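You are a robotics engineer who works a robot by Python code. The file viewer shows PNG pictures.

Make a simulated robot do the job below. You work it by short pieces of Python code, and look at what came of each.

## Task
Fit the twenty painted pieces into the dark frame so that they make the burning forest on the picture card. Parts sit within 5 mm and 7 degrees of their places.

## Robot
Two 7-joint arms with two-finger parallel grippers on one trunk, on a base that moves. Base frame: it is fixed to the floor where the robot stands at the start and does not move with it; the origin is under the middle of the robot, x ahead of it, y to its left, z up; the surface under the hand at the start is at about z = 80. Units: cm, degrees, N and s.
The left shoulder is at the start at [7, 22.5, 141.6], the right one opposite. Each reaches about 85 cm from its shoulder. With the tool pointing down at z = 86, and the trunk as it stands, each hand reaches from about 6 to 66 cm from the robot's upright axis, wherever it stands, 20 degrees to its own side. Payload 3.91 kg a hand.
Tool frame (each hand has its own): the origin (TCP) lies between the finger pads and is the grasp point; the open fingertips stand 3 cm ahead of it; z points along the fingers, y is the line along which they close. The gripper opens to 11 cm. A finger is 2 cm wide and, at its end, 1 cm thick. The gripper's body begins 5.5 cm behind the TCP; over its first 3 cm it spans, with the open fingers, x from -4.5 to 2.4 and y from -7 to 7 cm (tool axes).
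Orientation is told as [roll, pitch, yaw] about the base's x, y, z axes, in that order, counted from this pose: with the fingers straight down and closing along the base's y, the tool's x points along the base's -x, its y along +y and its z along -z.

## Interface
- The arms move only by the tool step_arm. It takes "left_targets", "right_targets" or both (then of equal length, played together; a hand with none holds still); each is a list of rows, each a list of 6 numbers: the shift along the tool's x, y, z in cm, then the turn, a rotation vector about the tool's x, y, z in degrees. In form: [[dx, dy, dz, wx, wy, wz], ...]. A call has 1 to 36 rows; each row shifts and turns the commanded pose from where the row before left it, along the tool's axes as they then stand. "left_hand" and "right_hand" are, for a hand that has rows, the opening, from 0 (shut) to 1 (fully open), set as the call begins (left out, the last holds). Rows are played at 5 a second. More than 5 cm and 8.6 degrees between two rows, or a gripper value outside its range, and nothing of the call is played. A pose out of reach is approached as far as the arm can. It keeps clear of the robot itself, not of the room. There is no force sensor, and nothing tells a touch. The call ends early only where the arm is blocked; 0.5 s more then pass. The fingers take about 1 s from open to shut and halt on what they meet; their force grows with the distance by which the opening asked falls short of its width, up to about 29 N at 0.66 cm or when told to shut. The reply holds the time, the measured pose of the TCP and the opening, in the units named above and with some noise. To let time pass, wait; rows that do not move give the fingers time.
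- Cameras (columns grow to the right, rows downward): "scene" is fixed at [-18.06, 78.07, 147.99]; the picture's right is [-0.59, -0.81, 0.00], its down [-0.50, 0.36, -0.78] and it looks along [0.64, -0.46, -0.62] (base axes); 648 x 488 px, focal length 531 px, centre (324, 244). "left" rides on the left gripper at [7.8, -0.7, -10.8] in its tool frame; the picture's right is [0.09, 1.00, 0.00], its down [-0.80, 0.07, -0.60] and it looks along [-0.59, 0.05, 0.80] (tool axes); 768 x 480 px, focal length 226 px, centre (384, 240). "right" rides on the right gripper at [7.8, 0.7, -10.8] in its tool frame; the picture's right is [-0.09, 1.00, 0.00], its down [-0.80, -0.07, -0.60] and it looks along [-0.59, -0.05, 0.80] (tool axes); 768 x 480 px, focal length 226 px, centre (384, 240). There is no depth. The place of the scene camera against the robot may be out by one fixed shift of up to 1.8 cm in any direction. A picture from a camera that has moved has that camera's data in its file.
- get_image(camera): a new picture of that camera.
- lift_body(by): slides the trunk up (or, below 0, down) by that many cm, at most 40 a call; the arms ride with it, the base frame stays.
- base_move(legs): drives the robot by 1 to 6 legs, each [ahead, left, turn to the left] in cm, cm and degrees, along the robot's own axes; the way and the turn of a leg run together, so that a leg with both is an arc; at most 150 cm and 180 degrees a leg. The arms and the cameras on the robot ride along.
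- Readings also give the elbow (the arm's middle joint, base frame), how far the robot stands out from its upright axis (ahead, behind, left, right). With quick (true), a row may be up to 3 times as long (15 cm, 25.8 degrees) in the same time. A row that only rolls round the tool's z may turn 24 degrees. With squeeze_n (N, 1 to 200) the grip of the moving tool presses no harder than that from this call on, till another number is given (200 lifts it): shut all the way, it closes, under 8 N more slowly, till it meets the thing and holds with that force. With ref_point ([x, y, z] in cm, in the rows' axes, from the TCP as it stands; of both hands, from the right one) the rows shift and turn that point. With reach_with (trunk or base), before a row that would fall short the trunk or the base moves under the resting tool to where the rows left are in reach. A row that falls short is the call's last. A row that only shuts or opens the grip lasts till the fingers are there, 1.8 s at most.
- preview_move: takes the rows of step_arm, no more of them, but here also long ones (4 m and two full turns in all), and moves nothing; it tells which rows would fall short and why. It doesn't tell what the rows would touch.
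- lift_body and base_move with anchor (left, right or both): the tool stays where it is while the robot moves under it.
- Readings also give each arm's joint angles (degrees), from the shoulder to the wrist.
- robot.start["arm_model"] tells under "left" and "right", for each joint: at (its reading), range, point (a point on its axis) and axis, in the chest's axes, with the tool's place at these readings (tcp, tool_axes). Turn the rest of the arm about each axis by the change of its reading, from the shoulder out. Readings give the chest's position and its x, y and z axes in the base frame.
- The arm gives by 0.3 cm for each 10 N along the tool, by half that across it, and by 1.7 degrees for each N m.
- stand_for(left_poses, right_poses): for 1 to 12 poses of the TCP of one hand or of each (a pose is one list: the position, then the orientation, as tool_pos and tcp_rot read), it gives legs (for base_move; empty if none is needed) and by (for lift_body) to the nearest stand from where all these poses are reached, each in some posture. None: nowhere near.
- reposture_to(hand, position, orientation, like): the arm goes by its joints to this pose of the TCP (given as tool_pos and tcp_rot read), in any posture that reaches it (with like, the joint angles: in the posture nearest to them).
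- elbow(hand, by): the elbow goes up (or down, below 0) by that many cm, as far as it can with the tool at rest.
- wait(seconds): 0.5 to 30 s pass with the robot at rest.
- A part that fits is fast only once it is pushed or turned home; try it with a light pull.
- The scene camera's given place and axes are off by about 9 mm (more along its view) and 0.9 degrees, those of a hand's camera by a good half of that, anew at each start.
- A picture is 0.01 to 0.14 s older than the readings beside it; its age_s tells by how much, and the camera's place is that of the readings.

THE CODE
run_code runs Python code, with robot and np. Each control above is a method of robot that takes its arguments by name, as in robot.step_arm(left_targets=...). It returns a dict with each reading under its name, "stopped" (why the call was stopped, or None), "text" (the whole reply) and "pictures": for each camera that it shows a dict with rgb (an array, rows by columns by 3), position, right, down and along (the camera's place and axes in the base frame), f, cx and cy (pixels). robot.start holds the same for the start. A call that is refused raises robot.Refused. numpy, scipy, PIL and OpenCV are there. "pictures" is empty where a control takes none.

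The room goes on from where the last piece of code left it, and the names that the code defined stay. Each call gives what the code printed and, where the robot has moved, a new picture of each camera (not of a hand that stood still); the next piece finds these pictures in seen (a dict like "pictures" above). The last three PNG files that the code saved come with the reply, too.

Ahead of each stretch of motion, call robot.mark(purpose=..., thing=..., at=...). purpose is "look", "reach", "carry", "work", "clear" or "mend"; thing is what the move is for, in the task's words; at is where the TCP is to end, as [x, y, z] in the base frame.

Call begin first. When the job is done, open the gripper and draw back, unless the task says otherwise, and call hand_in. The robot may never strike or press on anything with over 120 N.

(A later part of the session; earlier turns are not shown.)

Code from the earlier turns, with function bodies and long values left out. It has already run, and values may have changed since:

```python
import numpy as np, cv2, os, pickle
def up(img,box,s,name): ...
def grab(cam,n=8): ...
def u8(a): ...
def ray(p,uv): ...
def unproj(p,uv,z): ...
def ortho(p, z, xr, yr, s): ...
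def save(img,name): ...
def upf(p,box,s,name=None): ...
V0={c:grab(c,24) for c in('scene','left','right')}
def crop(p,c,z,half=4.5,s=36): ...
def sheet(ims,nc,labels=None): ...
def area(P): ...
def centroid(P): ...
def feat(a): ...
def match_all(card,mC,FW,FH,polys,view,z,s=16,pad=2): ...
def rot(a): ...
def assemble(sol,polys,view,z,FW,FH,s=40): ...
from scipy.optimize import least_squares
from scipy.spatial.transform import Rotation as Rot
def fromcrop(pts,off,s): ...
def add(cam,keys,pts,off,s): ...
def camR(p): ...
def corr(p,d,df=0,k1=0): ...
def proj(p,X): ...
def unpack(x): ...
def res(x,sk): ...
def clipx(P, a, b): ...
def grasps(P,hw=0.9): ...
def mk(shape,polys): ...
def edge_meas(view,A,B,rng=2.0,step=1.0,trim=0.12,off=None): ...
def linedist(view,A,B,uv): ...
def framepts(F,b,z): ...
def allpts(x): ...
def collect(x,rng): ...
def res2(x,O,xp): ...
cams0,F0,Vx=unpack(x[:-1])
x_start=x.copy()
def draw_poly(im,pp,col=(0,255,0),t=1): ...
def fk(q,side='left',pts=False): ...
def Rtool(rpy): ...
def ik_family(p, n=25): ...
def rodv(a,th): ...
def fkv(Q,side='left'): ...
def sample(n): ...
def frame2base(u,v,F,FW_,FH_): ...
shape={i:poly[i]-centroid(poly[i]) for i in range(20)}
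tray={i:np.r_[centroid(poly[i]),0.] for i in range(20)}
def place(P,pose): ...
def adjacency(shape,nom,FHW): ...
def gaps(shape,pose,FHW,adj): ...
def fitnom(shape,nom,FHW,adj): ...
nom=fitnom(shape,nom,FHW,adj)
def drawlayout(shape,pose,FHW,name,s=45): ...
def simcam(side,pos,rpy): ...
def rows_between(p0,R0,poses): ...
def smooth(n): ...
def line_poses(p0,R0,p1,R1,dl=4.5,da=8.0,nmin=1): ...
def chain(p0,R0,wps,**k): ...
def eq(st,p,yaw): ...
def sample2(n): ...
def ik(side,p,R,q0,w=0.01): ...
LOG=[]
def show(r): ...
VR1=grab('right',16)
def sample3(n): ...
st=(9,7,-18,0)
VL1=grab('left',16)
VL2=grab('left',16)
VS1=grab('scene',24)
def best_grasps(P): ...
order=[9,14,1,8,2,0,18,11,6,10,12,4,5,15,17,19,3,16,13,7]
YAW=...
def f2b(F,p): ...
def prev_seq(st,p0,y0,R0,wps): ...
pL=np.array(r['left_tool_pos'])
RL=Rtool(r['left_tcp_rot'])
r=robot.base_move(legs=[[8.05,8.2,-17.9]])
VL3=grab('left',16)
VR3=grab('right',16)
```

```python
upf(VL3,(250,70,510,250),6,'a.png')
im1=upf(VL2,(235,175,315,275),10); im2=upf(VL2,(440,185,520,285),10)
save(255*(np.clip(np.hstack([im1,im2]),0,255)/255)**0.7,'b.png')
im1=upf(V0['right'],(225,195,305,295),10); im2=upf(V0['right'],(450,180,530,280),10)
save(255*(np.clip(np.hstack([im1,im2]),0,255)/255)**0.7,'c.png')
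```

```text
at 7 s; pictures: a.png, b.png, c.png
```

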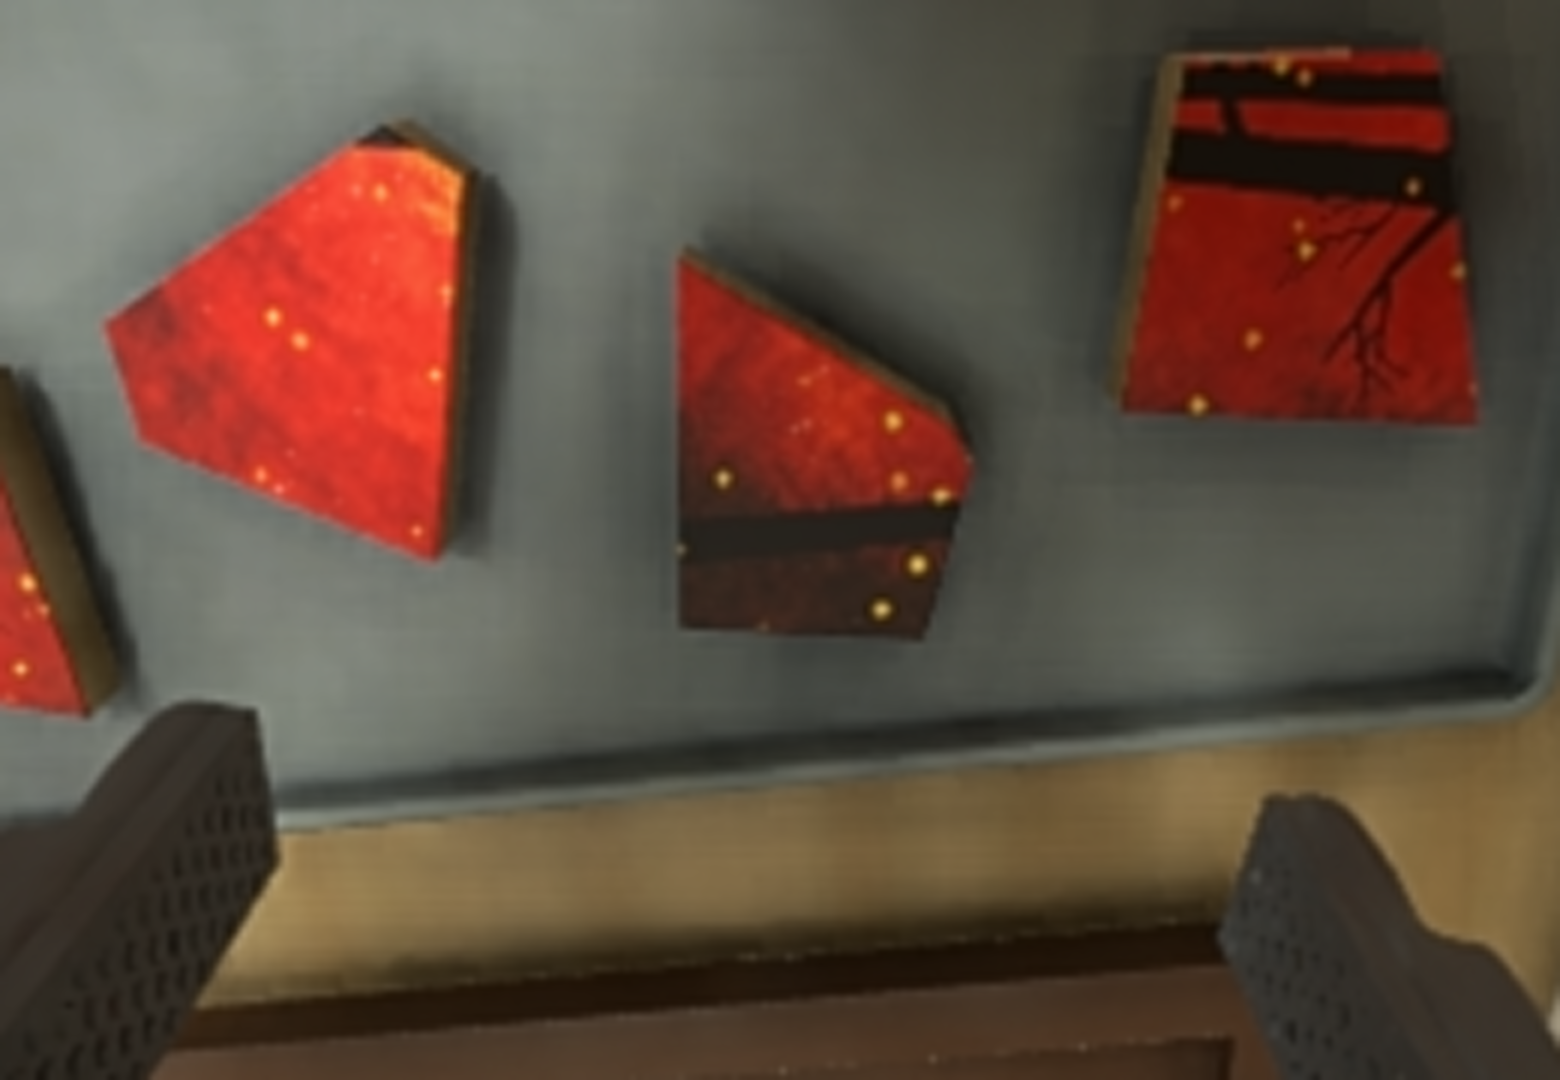

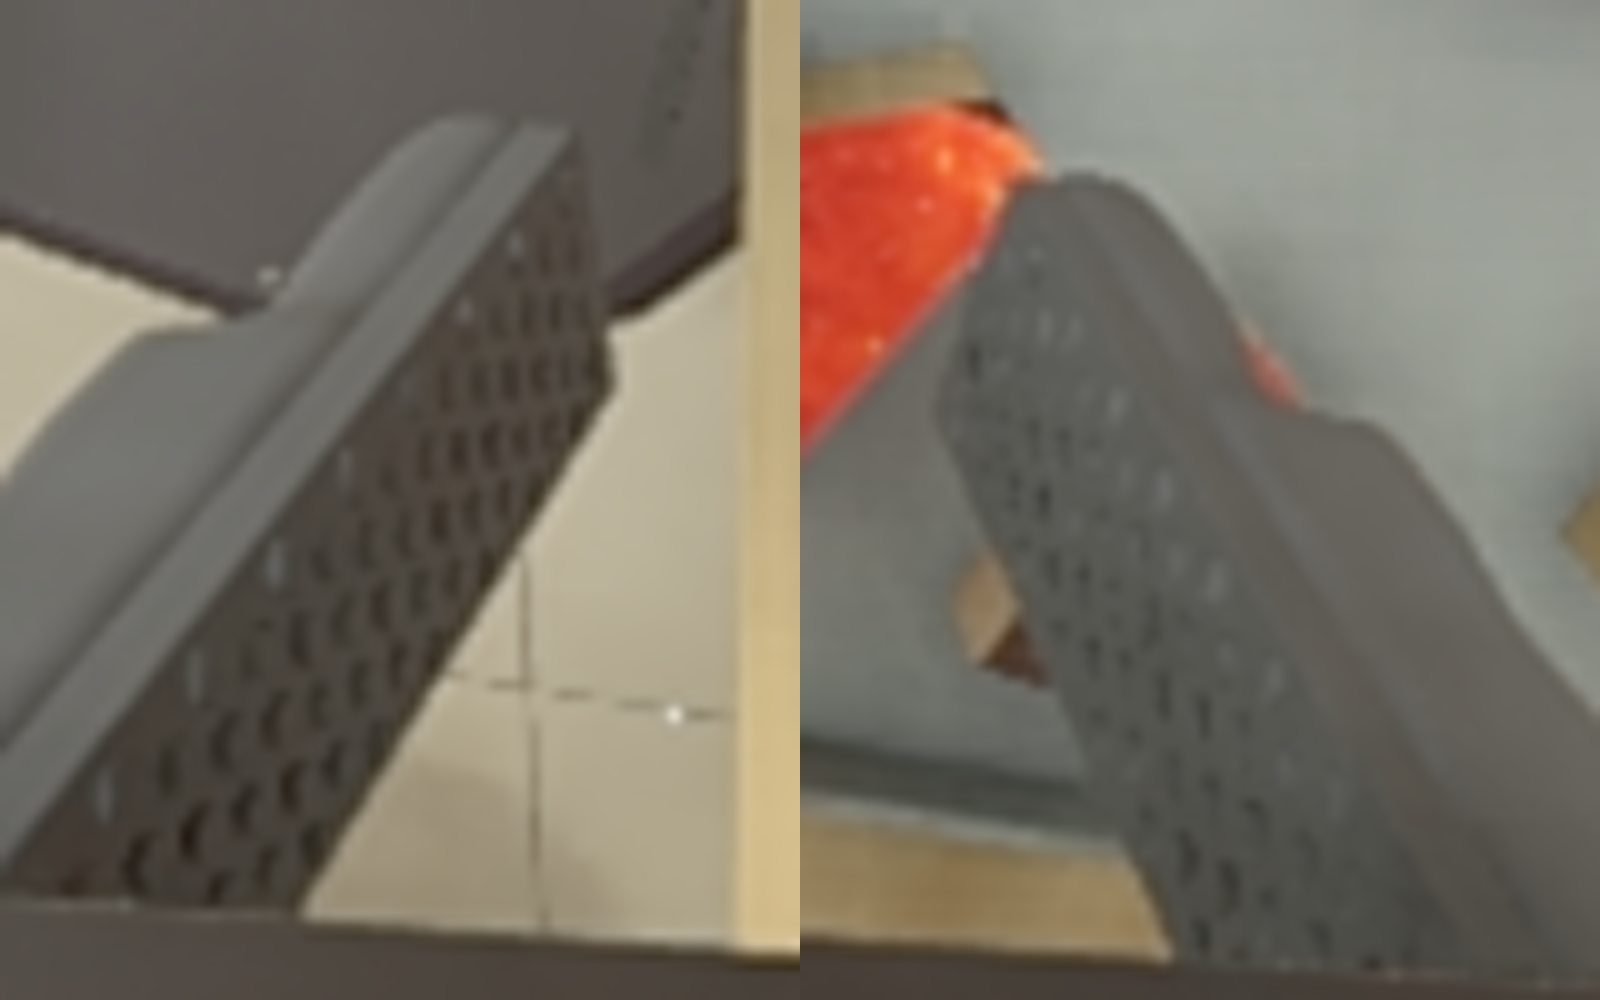

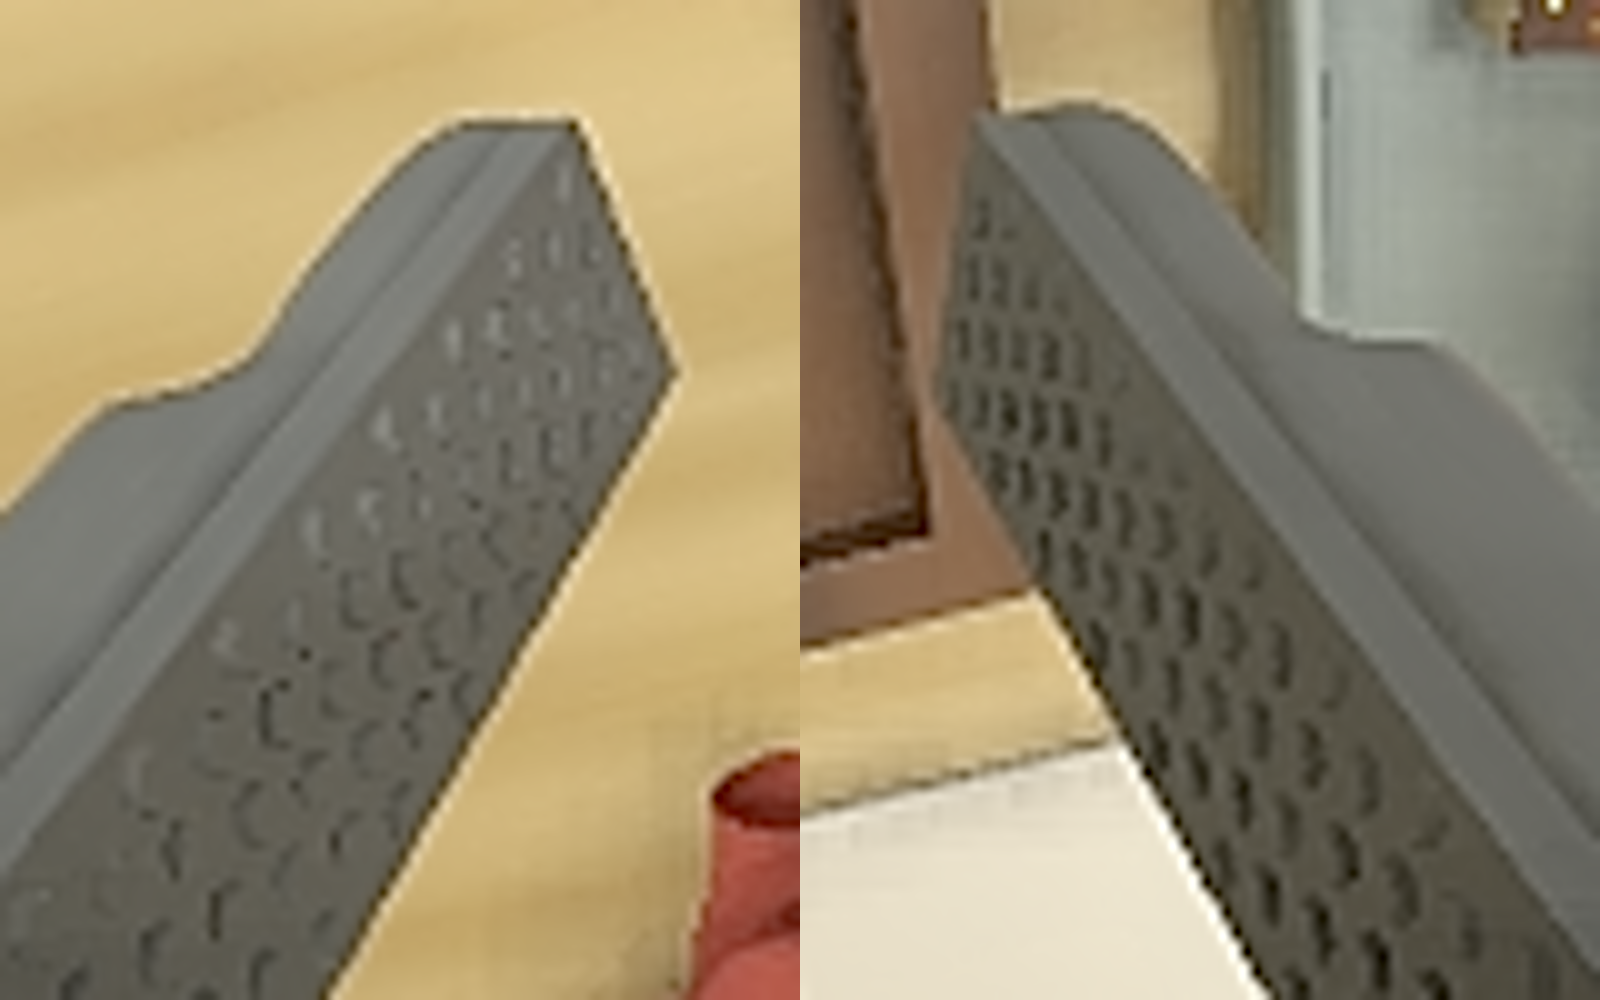

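```python
src=r'''
import numpy as np, cv2
from scipy import ndimage as ndi, sparse
from scipy.sparse.linalg import spsolve
from scipy.spatial.transform import Rotation as Rot
RD=np.diag([-1.,1,-1])
def rot(a): a=np.radians(a); return np.array([[np.cos(a),-np.sin(a)],[np.sin(a),np.cos(a)]])
def rv(d): return cv2.Rodrigues(np.radians(np.array(d,float)))[0]
def Rtool(rpy): return Rot.from_euler('xyz',rpy,degrees=True).as_matrix()@RD
def camR(p):
    R=np.stack([p['right'],p['down'],p['along']],1); U,_,Vt=np.linalg.svd(R); return U@Vt
def place(P,pose): return P@rot(pose[2]).T+pose[:2]
def nominal_mount(s):
    sg=1 if s=='left' else -1
    R=np.array([[0.0872*sg,0.9962,0],[-0.8003,0.0700*sg,-0.5954],[-0.5932,0.0519*sg,0.8034]]).T
    U,_,Vt=np.linalg.svd(R); return np.array([7.8,-0.7*sg,-10.8]),U@Vt
MOUNT={s:nominal_mount(s) for s in('left','right')}
PAR={}   # name -> array
PRI={}   # name -> (mean, sigma)
VIEWS={}
def setp(k,v,sig=None,mean=None):
    PAR[k]=np.array(v,float)
    if sig is not None: PRI[k]=(np.array(v if mean is None else mean,float),np.ones(PAR[k].shape)*np.array(sig,float))
def cam_in_tool(s,P=None):
    P=P or PAR; t,R=MOUNT[s]; d=P['he',s]
    return t+R@d[:3],R@rv(d[3:6])
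def tool_pose(k,P=None):
    P=P or PAR; v=VIEWS[k]; d=P['v',k]
    return v['tp']+d[:3],rv(d[3:6])@v['tR']
def camera(k,P=None,tool=False):
    P=P or PAR; v=VIEWS[k]; s=v['cam']; d=P['he',s]
    if s=='scene':
        R=camR(v); t,R=v['position']+R@d[:3],R@rv(d[3:6])
    else:
        t,R=cam_in_tool(s,P)
        if not tool:
            tp,tR=tool_pose(k,P); t,R=tp+tR@t,tR@R
    return dict(position=t,right=R[:,0],down=R[:,1],along=R[:,2],R=R,f=v['f']*(1+d[6]),cx=v['cx']+d[7],cy=v['cy']+d[8],rgb=v['rgb'])
def proj(c,X):
    d=(np.asarray(X,float)-c['position']); z=d@c['along']
    return np.stack([c['cx']+c['f']*(d@c['right'])/z,c['cy']+c['f']*(d@c['down'])/z],-1)
def rays(c,uv): return c['along']+((uv[...,0:1]-c['cx'])/c['f'])*c['right']+((uv[...,1:2]-c['cy'])/c['f'])*c['down']
def add_view(k,v,objs,w=None,sig=(.1,.1,.1,.2,.2,.2)):
    s=v['cam']; v['rgb']=v['rgb'].astype(np.float32); v['objs']=list(objs); v['w']=w
    if s!='scene':
        t,R=MOUNT[s]; v['tR']=camR(v)@R.T; v['tp']=v['position']-v['tR']@t
    VIEWS[k]=v; setp(('v',k),np.zeros(6),sig); v['meas']={}
RECT=np.array([[1,1],[1,-1],[-1,-1],[-1,1.]])
def obj_pts(o,P=None):
    """o=('t',i,n) tray, ('f',i,n) in frame, ('h',i,n) in hand (tool frame), ('F',n) frame, ('G',w) fingers"""
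    P=P or PAR
    if o[0]=='F':
        H,W,b,dep=P['Fdim']; zt=P['zrim'][0]; z0=P['ztab'][0]; ps=P[o]
        I=place(RECT*[H/2,W/2],ps); O=place(RECT*[H/2+b,W/2+b],ps); f=lambda Q,z:np.c_[Q,np.full(4,z)]
        return np.concatenate([f(I,zt),f(I,zt-dep),f(O,zt),f(O,z0)])
    S=P['s',o[1]].reshape(-1,2); T=P['T'][0]; n=len(S); ps=P[o]
    L=np.concatenate([np.c_[S,np.zeros(n)],np.c_[S,np.full(n,-T)]])
    if o[0]=='h':   # pose given in an upright frame U=(-x_tool, y_tool, -z_tool)
        X=L@(rv([ps[4],ps[5],0])@rv([0,0,ps[2]])).T+[ps[0],ps[1],ps[3]]
        return X@RD
    z=P['ztray'][0] if o[0]=='t' else P['zrim'][0]-P['Fdim'][3]+T
    if len(ps)>3: return L@(rv([ps[4],ps[5],0])@rv([0,0,ps[2]])).T+[ps[0],ps[1],z+ps[3]]
    return L@rv([0,0,ps[2]]).T+[ps[0],ps[1],z]
def obj_deps(o):
    if o[0]=='F': return [o,'Fdim','zrim','ztab']
    return [o,('s',o[1]),'T']+({'t':['ztray'],'f':['zrim','Fdim'],'h':[]}[o[0]])
def prism(top,bot):
    c=(top.mean(0)+bot.mean(0))/2; up=top[0]-bot[0]; up/=np.linalg.norm(up)
    N=np.cross(np.roll(top,-1,0)-top,up); N/=np.linalg.norm(N,axis=1)[:,None]
    N*=np.sign(((top-c)*N).sum(1))[:,None]
    N=np.r_[[up,-up],N]; D=(N*np.r_[[top[0],bot[0]],top]).sum(1)
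    return N,D     # faces: 0 top, 1 bottom, 2+e sides
def box(x0,x1,y0,y1,z0,z1):
    Q=np.array([[x0,y0],[x1,y0],[x1,y1],[x0,y1]]); return np.c_[Q,np.full(4,z0)],np.c_[Q,np.full(4,z1)]
def solids(k):
    v=VIEWS[k]; out=[]
    if v['cam']!='scene': tp,tR=tool_pose(k)
    for n,o in enumerate(v['objs']):
        X=obj_pts(o)
        if o[0]=='h': X=X@tR.T+tp
        if o[0]=='F':
            z0=X[12,2]
            for e in range(4):
                t=X[[e,(e+1)%4,8+(e+1)%4,8+e]]; b=t.copy(); b[:,2]=z0
                N,D=prism(t,b); out.append((N,D,n*100+np.array([0,1,2+e,0,6+e,0]),np.r_[t,b]))
            t=X[4:8]; b=t.copy(); b[:,2]=z0; N,D=prism(t,b); out.append((N,D,n*100+np.full(6,1),np.r_[t,b]))
        else:
            m=len(X)//2; N,D=prism(X[:m],X[m:]); out.append((N,D,n*100+np.arange(m+2),X))
    if v['cam']!='scene':
        h=v['w']/2
        for sg in(1,-1):
            for bx in(box(-1.05,1.15,sg*(h-.02),sg*(h+1.2),1,3.05),box(-1.1,1.3,sg*h,sg*(h+2.0),-5.5,1.4)):
                t,b=[q@tR.T+tp for q in bx]; N,D=prism(t,b); out.append((N,D,np.full(6,-2),np.r_[t,b]))
    return out
def cast(c,sol,uv,occ=None):
    d=rays(c,uv); o=c['position']; best=np.full(len(d),1e9); ID=np.full(len(d),-1)
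    for N,D,ids,X in sol:
        zz=(X-o)@c['along']
        if zz.max()<=0.5: continue
        if zz.min()>0.5:
            q=proj(c,X); lo,hi=q.min(0)-1,q.max(0)+1
            s=np.nonzero((uv[:,0]>lo[0])&(uv[:,0]<hi[0])&(uv[:,1]>lo[1])&(uv[:,1]<hi[1]))[0]
        else: s=np.arange(len(uv))
        if not len(s): continue
        den=d[s]@N.T; den[abs(den)<1e-12]=1e-12; t=(D-N@o)/den
        tin=np.where(den<0,t,-1e9); f=tin.argmax(1); ti=tin.max(1); to=np.where(den>0,t,1e9).min(1)
        h=(ti<to)&(ti>0)&(ti<best[s]); best[s[h]]=ti[h]; ID[s[h]]=ids[f[h]]
    H,W=c['rgb'].shape[:2]
    ins=(uv[:,0]>2)&(uv[:,0]<W-3)&(uv[:,1]>2)&(uv[:,1]<H-3); ID[~ins]=-2
    if occ is not None:
        ii=np.nonzero(ins)[0]; ID[ii[occ[np.round(uv[ii,1]).astype(int),np.round(uv[ii,0]).astype(int)]>0]]=-2
    return ID
def obj_edges(o,X):
    if o[0]=='F':
        return [(e,(e+1)%4,(0,)) for e in range(4)]+[(4+e,4+(e+1)%4,(2+e,)) for e in range(4)]+[(8+e,8+(e+1)%4,(0,)) for e in range(4)]+[(12+e,12+(e+1)%4,(6+e,)) for e in range(4)]
    m=len(X)//2
    return [(e,(e+1)%m,(0,)) for e in range(m)]+[(m+e,m+(e+1)%m,(2+e,)) for e in range(m)]
def measure(k,rng=1.5,only=None,clear=2.6):
    v=VIEWS[k]; c=camera(k); sol=solids(k); rows=[]; H,W=v['rgb'].shape[:2]
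    if v['cam']!='scene': tp,tR=tool_pose(k)
    for n,o in enumerate(v['objs']):
        if only is not None and o not in only: continue
        v['meas'].pop(o,None)
        if o in v.get('skip',()): continue
        X=obj_pts(o)
        if o[0]=='h': X=X@tR.T+tp
        for a,b,fs in obj_edges(o,X):
            A,B=X[a],X[b]; L=np.linalg.norm(B-A)
            t=np.linspace(0,1,max(8,int(L*25))); Q=A+(B-A)*t[:,None]; ok=(Q-c['position'])@c['along']>3
            if ok.sum()<4: continue
            uv=proj(c,Q[ok]); uv=uv[(uv[:,0]>0)&(uv[:,0]<W)&(uv[:,1]>0)&(uv[:,1]<H)]
            if len(uv)<4: continue
            Lp=np.linalg.norm(uv[-1]-uv[0])
            if Lp<6: continue
            d=(uv[-1]-uv[0])/Lp; s=np.arange(2.2,Lp-2.19,1.0); s+=(Lp-2.2-s[-1])/2
            rows.append((n,o,a,b,fs,uv[0]+s[:,None]*d,np.array([-d[1],d[0]])))
    if not rows: return
    U=np.concatenate([r[5] for r in rows]); Nn=np.concatenate([np.tile(r[6],(len(r[5]),1)) for r in rows])
    cl=max(clear,rng+0.6)
    I=[cast(c,sol,U+Nn*s,v.get('occ')) for s in(-cl,-.25,.25,cl)]
    good=(I[0]==I[1])&(I[2]==I[3])&(I[1]!=I[2])&(I[0]!=-2)&(I[3]!=-2)
    ss=np.arange(-rng-1.5,rng+1.51,0.25); p=0
    for n,o,a,b,fs,uv,nr in rows:
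        m=len(uv); sl=slice(p,p+m); p+=m
        ok=good[sl]&((I[1][sl]==n*100+fs[0])|(I[2][sl]==n*100+fs[0]))
        if m>8: ok=ndi.binary_erosion(ok,border_value=1)
        if ok.sum()<2: continue
        G=(uv[:,None,:]+ss[None,:,None]*nr).astype(np.float32)
        pr=cv2.remap(v['rgb'],G[...,0],G[...,1],cv2.INTER_CUBIC)
        gr=ndi.gaussian_filter1d(pr,1.5,axis=1,order=1,mode='nearest')*4
        idx=np.nonzero(ok)[0]; res=[]
        runs=np.split(idx,np.nonzero(np.diff(idx)>1)[0]+1)
        for run in runs:
          if len(run)<2: continue
          for ch in np.array_split(run,max(1,len(run)//(5 if o[0]!='F' else 10))):
            g=np.linalg.norm(gr[ch].mean(0),axis=1)
            j=6+(g*np.exp(-0.5*(ss/rng)**2))[6:-6].argmax()
            while 0<j<len(ss)-1 and max(g[j-1],g[j+1])>g[j]: j+=1 if g[j+1]>g[j-1] else -1
            if j<=4 or j>=len(ss)-5 or g[j]<3: continue
            off=ss[j]+0.25*0.5*(g[j-1]-g[j+1])/(g[j-1]-2*g[j]+g[j+1])
            wt=min(1,g[j]/14)*np.sqrt(min(len(ch),5)/5)*(0.6 if (o[0]!='F' and a>=len(PAR['s',o[1]])//2) else 1)
            res.append((a,b,*(uv[ch].mean(0)+off*nr),wt))
        if res: v['meas'][o]=np.r_[v['meas'].get(o,np.zeros((0,5))),res]
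def edge_res(c,X,M):
    a=(X[M[:,0].astype(int)]-c['position'])@c['R']; b=(X[M[:,1].astype(int)]-c['position'])@c['R']
    l=np.cross(a,b); l/=np.hypot(l[:,0],l[:,1])[:,None]
    return l[:,0]*(M[:,2]-c['cx'])+l[:,1]*(M[:,3]-c['cy'])+l[:,2]*c['f']
EXTRA=[]   # (deps, fun)
SIG=0.2
def solve(free,views=None,iters=5,extra=True,cs=1.5,verbose=False):
    free=[f for f in dict.fromkeys(free)]; off={}; n=0
    for f in free: off[f]=n; n+=len(PAR[f])
    views=list(VIEWS) if views is None else views
    def bump(name,j,fn):
        old=PAR[name][j]; h=1e-4 if not(name[0]=='he' and j==6) else 1e-6
        PAR[name][j]=old+h; r=fn(); PAR[name][j]=old; return r,h
    for it in range(iters):
        Hs=np.zeros((n,n)); g=np.zeros(n); cost=0; cnt=0
        Xc={}
        def getX(o):
            if o not in Xc:
                Xc[o]=(obj_pts(o),[(off[d]+j,)+bump(d,j,lambda:obj_pts(o)) for d in obj_deps(o) if d in off for j in range(len(PAR[d]))])
            return Xc[o]
        for k in views:
            v=VIEWS[k]; cc={}
            for tool in(False,True):
                if tool and not any(o[0]=='h' for o in v['meas']): continue
                deps=[('he',v['cam'])]+([] if tool or v['cam']=='scene' else [('v',k)])
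                cc[tool]=(camera(k,tool=tool),[(off[d]+j,)+bump(d,j,lambda:camera(k,tool=tool)) for d in deps if d in off for j in range(len(PAR[d]))])
            for o,M in v['meas'].items():
                c,dc=cc[o[0]=='h']; X,dX=getX(o)
                if not dc and not dX: continue
                w=M[:,4]/SIG*v.get('wt',1); r0=edge_res(c,X,M)
                J=np.array([(edge_res(c2,X,M)-r0)/h for _,c2,h in dc]+[(edge_res(c,X2,M)-r0)/h for _,X2,h in dX]).T
                ii=np.array([a[0] for a in dc]+[a[0] for a in dX])
                rw=1/(1+(r0/SIG/cs)**2); ww=w*w*rw
                Hs[np.ix_(ii,ii)]+=J.T@(J*ww[:,None]); g[ii]+=J.T@(r0*ww); cost+=(r0*r0*ww).sum(); cnt+=len(r0)
        for deps,fn in (EXTRA if extra is True else extra or []):
            dd=[(off[d]+j,)+bump(d,j,fn) for d in deps if d in off for j in range(len(PAR[d]))]
            if not dd: continue
            r0=fn(); J=np.array([(r-r0)/h for _,r,h in dd]).T; ii=np.array([a[0] for a in dd])
            Hs[np.ix_(ii,ii)]+=J.T@J; g[ii]+=J.T@r0
        for f in free:
            s=slice(off[f],off[f]+len(PAR[f])); mu,sg=PRI.get(f,(PAR[f],np.full(len(PAR[f]),3.)))
            ii=np.arange(s.start,s.stop); Hs[ii,ii]+=1/sg**2; g[s]+=(PAR[f]-mu)/sg**2
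        dx=-np.linalg.solve(Hs,g)
        for f in free: PAR[f]+=dx[off[f]:off[f]+len(PAR[f])]
        if verbose: print(it,cost/max(cnt,1),cnt,abs(dx).max())
        if abs(dx).max()<2e-4: break
    sd=np.sqrt(np.diag(np.linalg.inv(Hs)))
    return {f:sd[off[f]:off[f]+len(PAR[f])] for f in free}
def view_stats(k):
    v=VIEWS[k]; out={}
    for o,M in v['meas'].items():
        r=edge_res(camera(k,tool=o[0]=='h'),obj_pts(o),M); out[o]=(len(r),round(float(np.median(abs(r))),2),round(float(np.mean(abs(r)>0.6)),2))
    return out
def overlay(k,box_=None,s=3,gamma=0.8,pts=True):
    v=VIEWS[k]; H,W=v['rgb'].shape[:2]; x0,y0,x1,y1=box_ or (0,0,W,H)
    im=cv2.resize(v['rgb'][y0:y1,x0:x1],None,fx=s,fy=s,interpolation=cv2.INTER_CUBIC)
    im=np.ascontiguousarray((255*(np.clip(im,0,255)/255)**gamma).astype(np.uint8))
    T=lambda uv:np.int32(np.round(np.clip(((uv-[x0,y0]+.5)*s-.5),-3e4,3e4)*16))
    for o in v['objs']:
        c=camera(k,tool=o[0]=='h'); X=obj_pts(o)
        for a,b,fs in obj_edges(o,X):
            if fs[0]!=0: continue
            Q=X[a]+(X[b]-X[a])*np.linspace(0,1,30)[:,None]; Q=Q[(Q-c['position'])@c['along']>3]
            if len(Q)>1: cv2.polylines(im,[T(proj(c,Q))],False,(0,255,0),1,cv2.LINE_AA,4)
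        if pts and o in v['meas']:
            M=v['meas'][o]; r=edge_res(c,X,M)
            for q,e in zip(T(M[:,2:4]),r): cv2.circle(im,(int(q[0]),int(q[1])),28,(0,200,255) if abs(e)<0.6 else (255,0,255),-1,cv2.LINE_AA,4)
    return im
'''
open('ba.py','w').write(src)
import importlib,sys
sys.path.insert(0,'.')
import ba; importlib.reload(ba)
from ba import PAR,PRI,VIEWS,setp,add_view,measure,solve,camera,overlay,view_stats,obj_pts,tool_pose,EXTRA
BODY={'left':mk((480,768),[[(0,480),(20,440),(140,325),(143,300),(183,254),(205,257),(545,278),(563,298),(580,345),(660,450),(660,480)]]),
      'right':mk((480,768),[[(0,480),(80,390),(135,322),(160,297),(580,280),(610,300),(648,368),(745,480)]])}
for s,d in(('scene',x_start[0:6]),('left',x_start[8:14]),('right',x_start[16:22])):
    setp(('he',s),np.r_[d,0,0,0],[.9,.9,1.5,.7,.7,.7,1e-6,1,1] if s=='scene' else [.5,.5,1,.5,.5,.5,1e-6,1,1],np.zeros(9))
# mend outline of 14 (short edge) from the close view
for i in range(20):
    setp(('s',i),shape[i].ravel(),0.25); setp(('t',i,0),tray[i])
setp('T',[1.52]); setp('ztray',[F0[8]]); setp('zrim',[F0[6]]); setp('ztab',[F0[7]]); setp('Fdim',[F0[3],F0[4],F0[5],0.95]); setp(('F',0),F0[:3])
ALL0=[('t',i,0) for i in range(20)]+[('F',0)]
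V0['left']['occ']=BODY['left']; V0['right']['occ']=BODY['right']
add_view('S0',V0['scene'],ALL0); add_view('L0',V0['left'],ALL0,11.0); add_view('R0',V0['right'],ALL0,11.0)
tipsL=np.array([(292.1,187.6),(296.3,213.6),(461.0,202.6),(452.7,225.8)]); tipsR=np.array([(282.05,206.75),(292.55,232),(467.1,191.3),(462.7,219.5)])
setp('pad',[1.0],0.05)
def tipres(k,uv,w):
    def f():
        a=PAR['pad'][0]; return ((ba.proj(camera(k,tool=True),np.array([[a,-w/2,3],[-a,-w/2,3],[a,w/2,3],[-a,w/2,3]]))-uv)/0.15).ravel()
    return f
EXTRA.clear()
EXTRA.append(([('he','left'),'pad'],tipres('L0',tipsL,11.0))); EXTRA.append(([('he','right'),'pad'],tipres('R0',tipsR,11.0)))
def allfree(): return [k for k in PAR]
for k in VIEWS: measure(k,1.5)
sd=solve(allfree(),iters=10,verbose=True,cs=3)
for k in [('he','scene'),('he','left'),('he','right'),'T','ztray','zrim','ztab','Fdim',('F',0),'pad',('v','L0'),('v','R0')]: print(k,PAR[k].round(3),sd[k].round(3))
print([f().round(1) for _,f in EXTRA])
```

```text
0 0.6907554964692806 1439 1.2436450979100298
1 0.5629438341380286 1439 0.3587740377394266
2 0.5510831713833821 1439 0.19860174341408235
3 0.5457186251998986 1439 0.10149558213134711
4 0.5439069763627276 1439 0.05266650809695716
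5 0.5435081909618096 1439 0.026911911136753355
6 0.543395889502337 1439 0.013643949930488583
7 0.5433549396054528 1439 0.011375717944096732
8 0.5433375155885691 1439 0.008573673909477487
9 0.5433294485997506 1439 0.006165433766993533
('he', 'scene') [-1.543  0.074 -0.243 -0.228 -0.074 -0.65  -0.    -0.133 -0.348] [0.201 0.123 0.248 0.103 0.131 0.074 0.    0.855 0.943]
('he', 'left') [ 0.434  0.103  0.443 -0.439  0.174 -0.333 -0.    -0.201 -0.206] [0.06  0.053 0.016 0.186 0.182 0.057 0.    0.307 0.511]
('he', 'right') [ 0.46  -0.255  1.783 -0.023  0.307  0.146  0.    -0.449  0.199] [0.055 0.049 0.013 0.185 0.178 0.052 0.    0.379 0.54 ]
T [1.528] [0.008]
ztray [82.214] [0.13]
zrim [82.329] [0.13]
ztab [80.47] [0.135]
Fdim [25.873 19.453  1.965  0.899] [0.08  0.061 0.008 0.009]
('F', 0) [51.88   2.742 13.439] [0.103 0.107 0.116]
pad [0.947] [0.004]
('v', 'L0') [-0.078 -0.055 -0.002 -0.095  0.064 -0.182] [0.084 0.094 0.079 0.162 0.177 0.128]
('v', 'R0') [ 0.068  0.039  0.002  0.164  0.125 -0.008] [0.085 0.096 0.079 0.159 0.176 0.129]
[array([ 0.4,  0.9, -0.3, -0.9, -1.3, -1.7,  1.4,  1.8]), array([ 0.9, -1.6, -1. ,  1.8, -1.3,  1. ,  1.4, -1.2])]
at 7 s; pictures: none, as the robot has not moved
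```

```python
def lock(k,free,rngs=(4,2.5,1.5,1.2),only=None):
    for rng in rngs:
        measure(k,rng,only=only); solve(free,[k],iters=4,extra=False,cs=rng*2)
for k,v,s in(('L2',VL2,'left'),('L3',VL3,'left'),('R1',VR1,'right'),('R3',VR3,'right')):
    v['occ']=BODY[s]; add_view(k,v,ALL0,11.0); lock(k,[('v',k)]); print(k,PAR['v',k].round(2))
# corner of piece 14 from the close view
c=camera('L3'); 
def topoint(k,uv,z):
    c=camera(k); d=ba.rays(c,np.array(uv,float)); return c['position']+d*((z-c['position'][2])/d[...,2:3])
q=topoint('L3',fromcrop([(385,125),(465,175)],[250,70],6),PAR['ztray'][0])[:,:2]
ps=PAR['t',14,0]; S_=PAR['s',14].reshape(-1,2).copy(); print(S_[:2],(q-ps[:2])@rot(ps[2])); S_[:2]=(q-ps[:2])@rot(ps[2]); setp(('s',14),S_.ravel(),0.25)
def fullba(rngs=(2,1.5,1.2),free=None,views=None):
    for rng in rngs:
        for k in (views or VIEWS): measure(k,rng)
        sd=solve(free or allfree(),views=views,iters=5,cs=1.5)
    return sd
sd=fullba()
def report(sd):
    for k in [('he','scene'),('he','left'),('he','right'),'T','ztray','zrim','ztab','Fdim',('F',0),'pad']:
        if k in sd: print(k,PAR[k].round(3),sd[k].round(3))
    for k,v in VIEWS.items():
        if v['cam']=='scene' or ('v',k) not in sd: continue
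        tp,tR=tool_pose(k); rd=v.get('rd',robot.start)
        r_=np.concatenate([ba.edge_res(camera(k,tool=o[0]=='h'),obj_pts(o),M) for o,M in v['meas'].items()])
        print(k,'vs cam',PAR['v',k].round(2),'vs reading',(tp-rd[v['cam']+'_tool_pos']).round(2),np.degrees(Rot.from_matrix(tR@Rtool(rd[v['cam']+'_tcp_rot']).T).as_rotvec()).round(2),len(r_),np.median(abs(r_)).round(2))
report(sd)
save(overlay('L3',(110,0,530,290),3.5),'a.png'); save(overlay('L2',(320,0,768,290),3.5),'b.png'); save(overlay('R1',(410,50,768,320),4),'c.png')
```

```text
L2 [ 0.06  0.09 -0.03 -0.05  0.02 -0.38]
L3 [ 0.02 -0.01 -0.06  0.13  0.07 -0.25]
R1 [ 0.06  0.07  0.03  0.14 -0.02 -0.02]
R3 [0.16 0.19 0.07 0.04 0.23 0.16]
[[0.96536384 3.15385135]
 [2.53044366 3.05373857]] [[1.38106797 3.40869798]
 [2.55562776 2.91173547]]
('he', 'scene') [-1.343e+00 -3.300e-02 -5.580e-01 -3.230e-01 -2.570e-01 -6.270e-01
 -0.000e+00 -7.990e-01 -1.000e-03] [0.124 0.076 0.143 0.094 0.092 0.043 0.    0.717 0.844]
('he', 'left') [ 0.447  0.106  0.444 -0.391  0.092 -0.316 -0.    -0.369 -0.355] [0.036 0.031 0.014 0.116 0.116 0.05  0.    0.161 0.187]
('he', 'right') [ 0.409 -0.278  1.783  0.058  0.399  0.169 -0.    -0.845 -0.51 ] [0.034 0.03  0.012 0.116 0.114 0.046 0.    0.183 0.259]
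T [1.627] [0.005]
ztray [82.217] [0.059]
zrim [82.305] [0.058]
ztab [80.522] [0.061]
Fdim [25.973 19.484  1.966  0.945] [0.037 0.027 0.004 0.005]
('F', 0) [51.895  2.714 13.467] [0.047 0.044 0.065]
pad [0.948] [0.004]
L0 vs cam [-0.15 -0.1   0.09  0.06 -0.01 -0.11] vs reading [ 0.07 -0.2   0.07] [ 0.18  0.   -0.1 ] 482 0.1
R0 vs cam [ 0.02 -0.04 -0.    0.11  0.12 -0.05] vs reading [ 0.02 -0.01 -0.01] [ 0.1   0.13 -0.02] 450 0.1
L2 vs cam [-0.01  0.06 -0.02  0.03 -0.13 -0.32] vs reading [0.08 0.06 0.11] [ 0.07 -0.2  -0.03] 315 0.09
L3 vs cam [ 0.03 -0.02 -0.04  0.12  0.1  -0.15] vs reading [0.18 0.12 0.08] [ 0.14 -0.06 -0.1 ] 285 0.13
R1 vs cam [ 0.04 -0.03 -0.01  0.09 -0.05 -0.04] vs reading [-0.08  0.01 -0.08] [ 0.19  0.1  -0.07] 358 0.09
R3 vs cam [ 0.06  0.11 -0.03  0.04  0.1   0.05] vs reading [-0.08 -0.03 -0.15] [ 0.04  0.24 -0.15] 190 0.08
at 7 s; pictures: a.png, b.png, c.png
```

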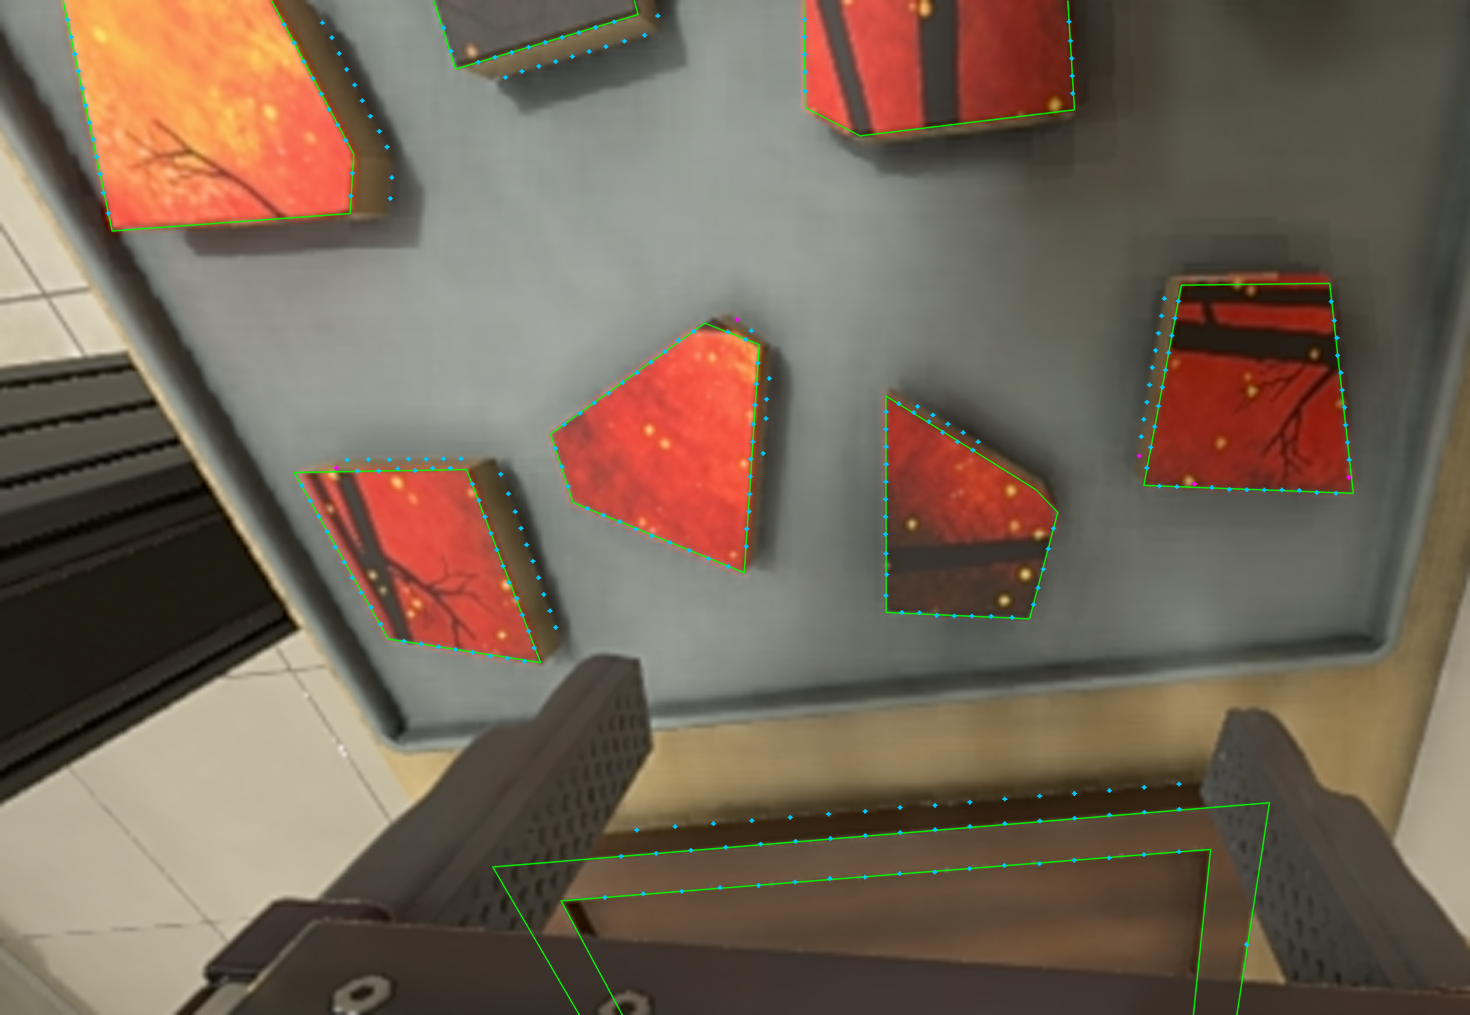

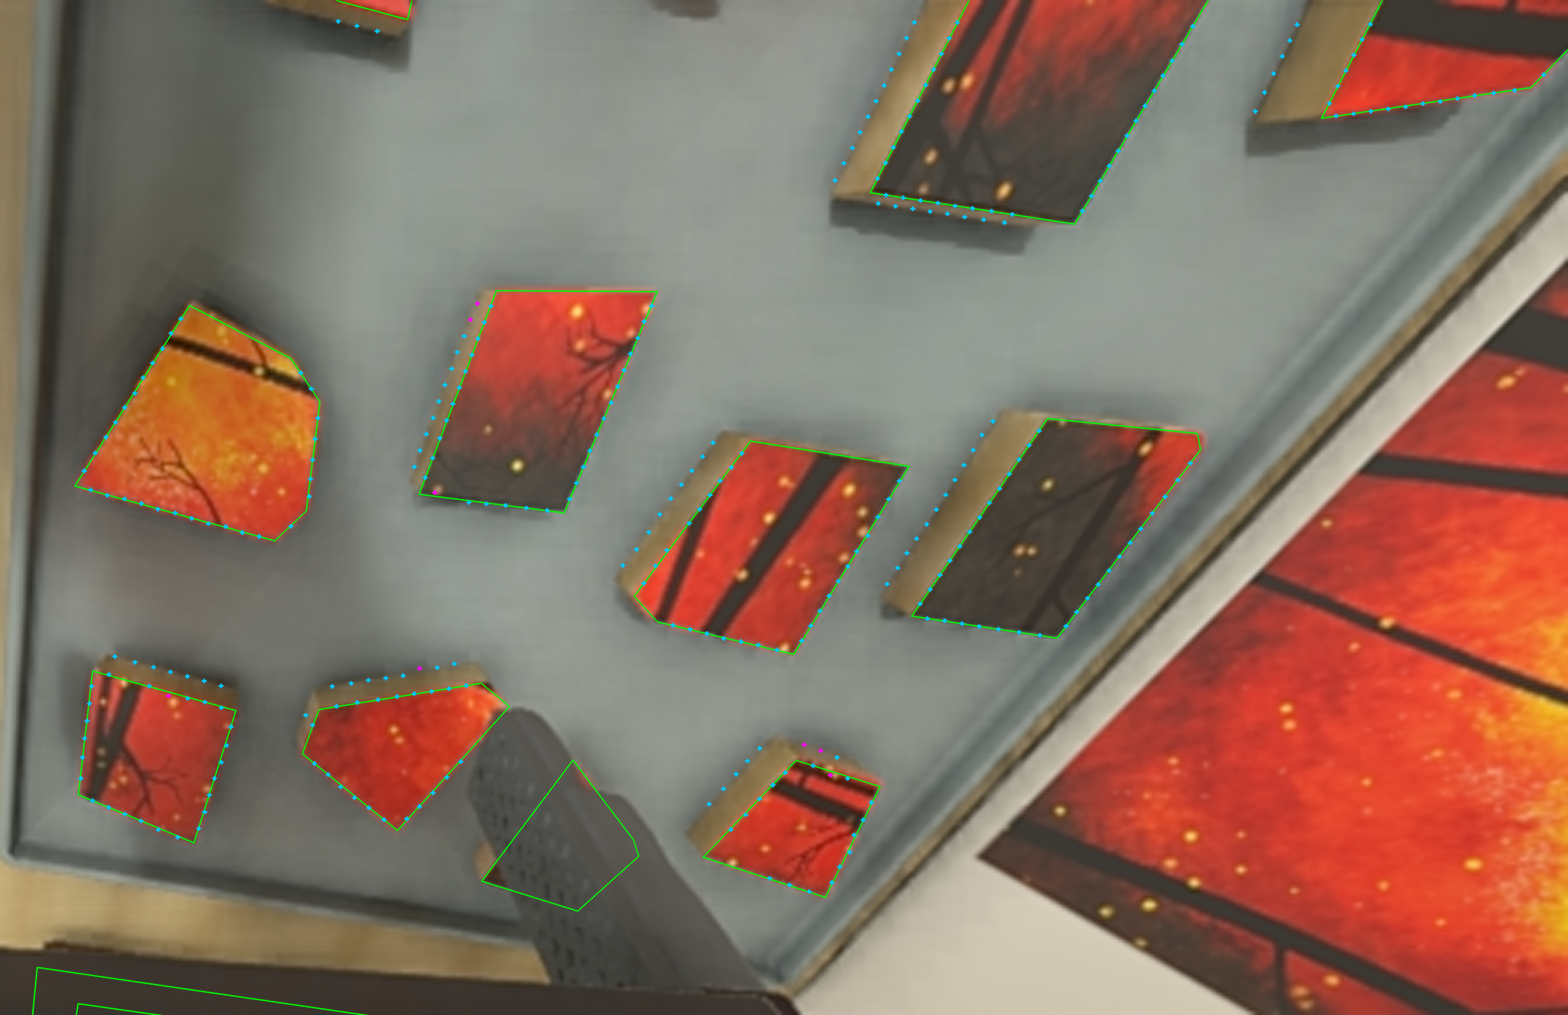

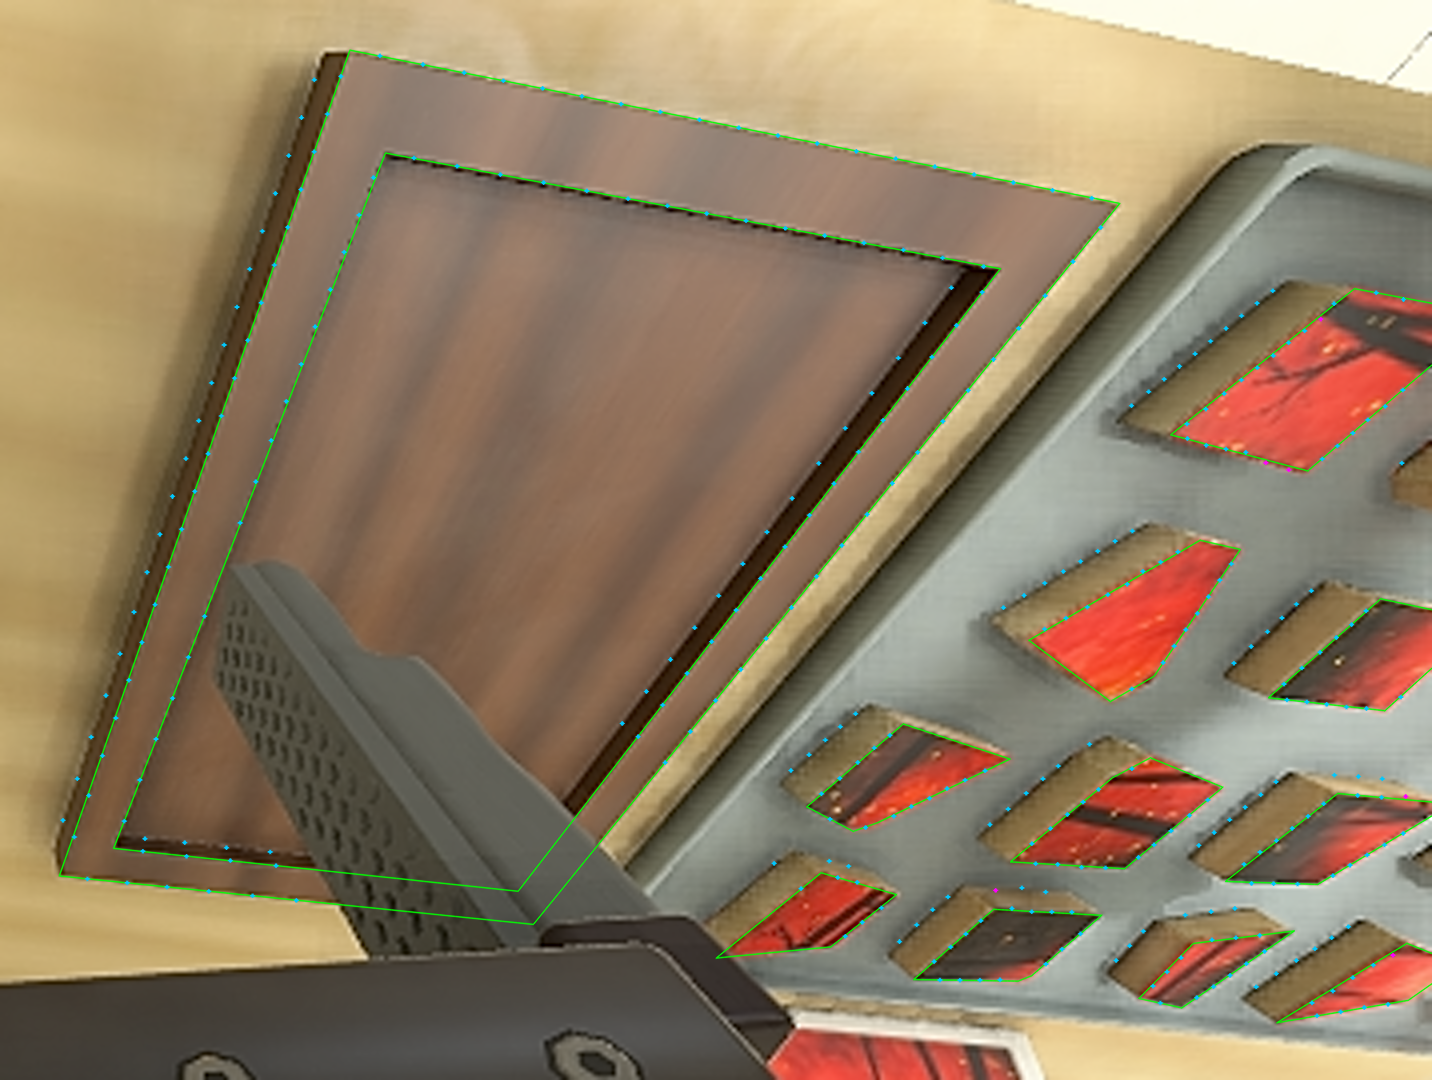

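```python
def getshapes(): return {i:PAR['s',i].reshape(-1,2) for i in range(20)}
shape=getshapes(); FHW=PAR['Fdim'][:2].copy()
adj=adjacency(shape,nom,FHW); nom=fitnom(shape,nom,FHW,adj)
print(len(adj))
def vor_res(shape,pose,sites,d,HW,adj):
    out=[]
    for i,e,j,f in adj:
        Pw=place(shape[i],pose[i]); a,b=Pw[e],Pw[(e+1)%len(Pw)]
        if j=='F':
            nn=np.array([[1,0],[0,1],[-1,0],[0,-1]])[f]; off=HW[f%2]/2
        else:
            nn=sites[j]-sites[i]; nn=nn/np.linalg.norm(nn); off=nn@(sites[i]+sites[j])/2
        out.append((off-a@nn-d,off-b@nn-d,np.linalg.norm(b-a)))
    return np.array(out)
def fitvor(dfix=None):
    def f(x):
        g=vor_res(shape,{i:x[3*i:3*i+3] for i in range(20)},x[60:100].reshape(20,2),x[100] if dfix is None else dfix,x[101:103],adj)
        return np.r_[(g[:,:2]*(np.minimum(1,g[:,2:]/3)**2)/0.02).ravel(),x[100]]
    x0=np.r_[np.concatenate([nom[i] for i in range(20)]),np.concatenate([nom[i][:2] for i in range(20)]),0.03,FHW-0.3]
    S=least_squares(f,x0,loss='soft_l1'); return S
for df in(0,0.03,0.06,None):
    S=fitvor(df); print(df,S.cost,S.x[100:],np.median(abs(S.fun))*0.02)
x=S.x; sites=x[60:100].reshape(20,2); nomV={i:x[3*i:3*i+3] for i in range(20)}
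g=vor_res(shape,nomV,sites,x[100],x[101:103],adj)
for a,gg in zip(adj,g):
    if abs(gg[:2]).max()>0.06: print(a,gg.round(2))
print(sites.round(1).tolist())
```

```text
no mate 3 0 0.57
gap [0.099536   0.07628754] rms 0.023513141366957167
94
0 5491.107540062834 [5.71921674e-16 3.28355276e+00 9.20005143e+00] 0.02468433252860386
0.03 5172.710796464929 [-4.14723793e-16  4.53591936e+00  1.41307096e+01] 0.01908909151474611
0.06 5505.849083285528 [-2.84049123e-13  3.25257424e+00  9.40945175e+00] 0.02331711707371525
None 4809.910568984415 [-1.92860088 -3.22623543 -4.08029163] 0.02182224360271389
(0, 0, 12, 0) [0.1  0.11 1.05]
(0, 1, 10, 3) [0.75 0.01 2.77]
(0, 2, 6, 0) [-0.13  0.09  1.7 ]
(0, 3, 2, 1) [-0.32 -0.    4.34]
(0, 4, 9, 1) [-1.63 -1.85  0.69]
(1, 1, 'F', 1) [ 3.07 -3.22  6.3 ]
(1, 3, 18, 1) [-0.21  0.    2.84]
(2, 0, 9, 2) [-0.03 -0.12  3.08]
(2, 2, 6, 4) [-0.02 -0.06  4.38]
(2, 3, 'F', 2) [ 2.13 -3.78  5.91]
(3, 2, 'F', 3) [ 1.05 -4.05  5.1 ]
(3, 3, 'F', 2) [ 5.63 -0.01  5.64]
(4, 1, 'F', 0) [ 4.11 -1.94  6.06]
(5, 1, 'F', 2) [ 3.89 -2.03  5.91]
(5, 2, 6, 2) [-0.02 -0.15  4.26]
(5, 3, 10, 1) [ 0.32 -0.05  0.52]
(6, 0, 0, 2) [-0.67 -0.7   1.8 ]
(6, 3, 'F', 2) [ 1.85 -1.63  3.49]
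(7, 0, 'F', 0) [ 0.02 -4.6   4.62]
(7, 1, 'F', 3) [ 3.49 -1.77  5.27]
(8, 0, 'F', 0) [ 5.44 -0.29  5.72]
(8, 2, 18, 2) [-0.01  0.57  1.3 ]
(8, 4, 'F', 1) [ 0.54 -4.26  4.79]
(9, 1, 0, 4) [-0.14 -0.32  0.92]
(9, 3, 'F', 2) [ 0.01 -4.52  4.54]
(9, 4, 'F', 1) [ 3.32 -2.68  6.02]
(10, 1, 5, 3) [-0.18 -0.54  0.67]
(10, 2, 6, 1) [0.16 0.05 4.56]
(10, 3, 0, 1) [-0.02 -1.02  2.84]
(10, 4, 12, 4) [0.23 0.27 5.65]
(11, 0, 'F', 0) [ 3.04 -0.02  3.05]
(11, 3, 8, 1) [0.4  0.59 4.98]
(12, 0, 0, 0) [-1.98 -2.17  0.89]
(12, 4, 10, 4) [-0.23 -0.    5.93]
(13, 0, 7, 2) [0.1  0.04 5.42]
(13, 1, 'F', 3) [ 2.07 -2.29  4.36]
(13, 2, 16, 4) [0.04 0.16 5.  ]
(14, 0, 18, 0) [-0.75 -1.03  1.42]
(14, 3, 'F', 1) [ 1.27 -0.53  1.81]
(14, 4, 1, 0) [0.31 0.52 5.44]
(15, 0, 16, 2) [0.42 0.55 4.33]
(15, 1, 5, 4) [-0.01 -0.15  4.79]
(15, 2, 10, 0) [0.1  0.02 5.49]
(16, 0, 'F', 3) [ 1.51 -2.81  4.32]
(16, 3, 17, 3) [-0.58  0.06  1.7 ]
(17, 0, 12, 3) [0.   0.08 4.3 ]
(17, 3, 16, 3) [-0.61  0.    1.7 ]
(18, 0, 14, 0) [-0.16 -0.16  1.32]
(18, 1, 1, 3) [-0.26  0.    2.83]
(18, 2, 8, 2) [-0.53  0.06  1.23]
(18, 3, 11, 2) [-0.34 -0.01  6.01]
(19, 0, 'F', 0) [ 1.96 -3.91  5.88]
[[-1.4, -0.6], [-2.3, 0.4], [-1.1, -1.8], [2.6, -1.4], [-0.1, 1.1], [0.2, -1.6], [-0.1, -1.5], [2.7, 0.5], [-2.2, 0.8], [-2.5, -1.5], [0.2, -0.8], [-1.1, 0.7], [-0.1, 0.2], [2.7, 0.4], [-1.9, -0.4], [0.2, -0.8], [2.6, -0.5], [0.5, 0.2], [-1.1, 0.7], [0.4, 1.0]]
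at 7 s; pictures: none, as the robot has not moved
```

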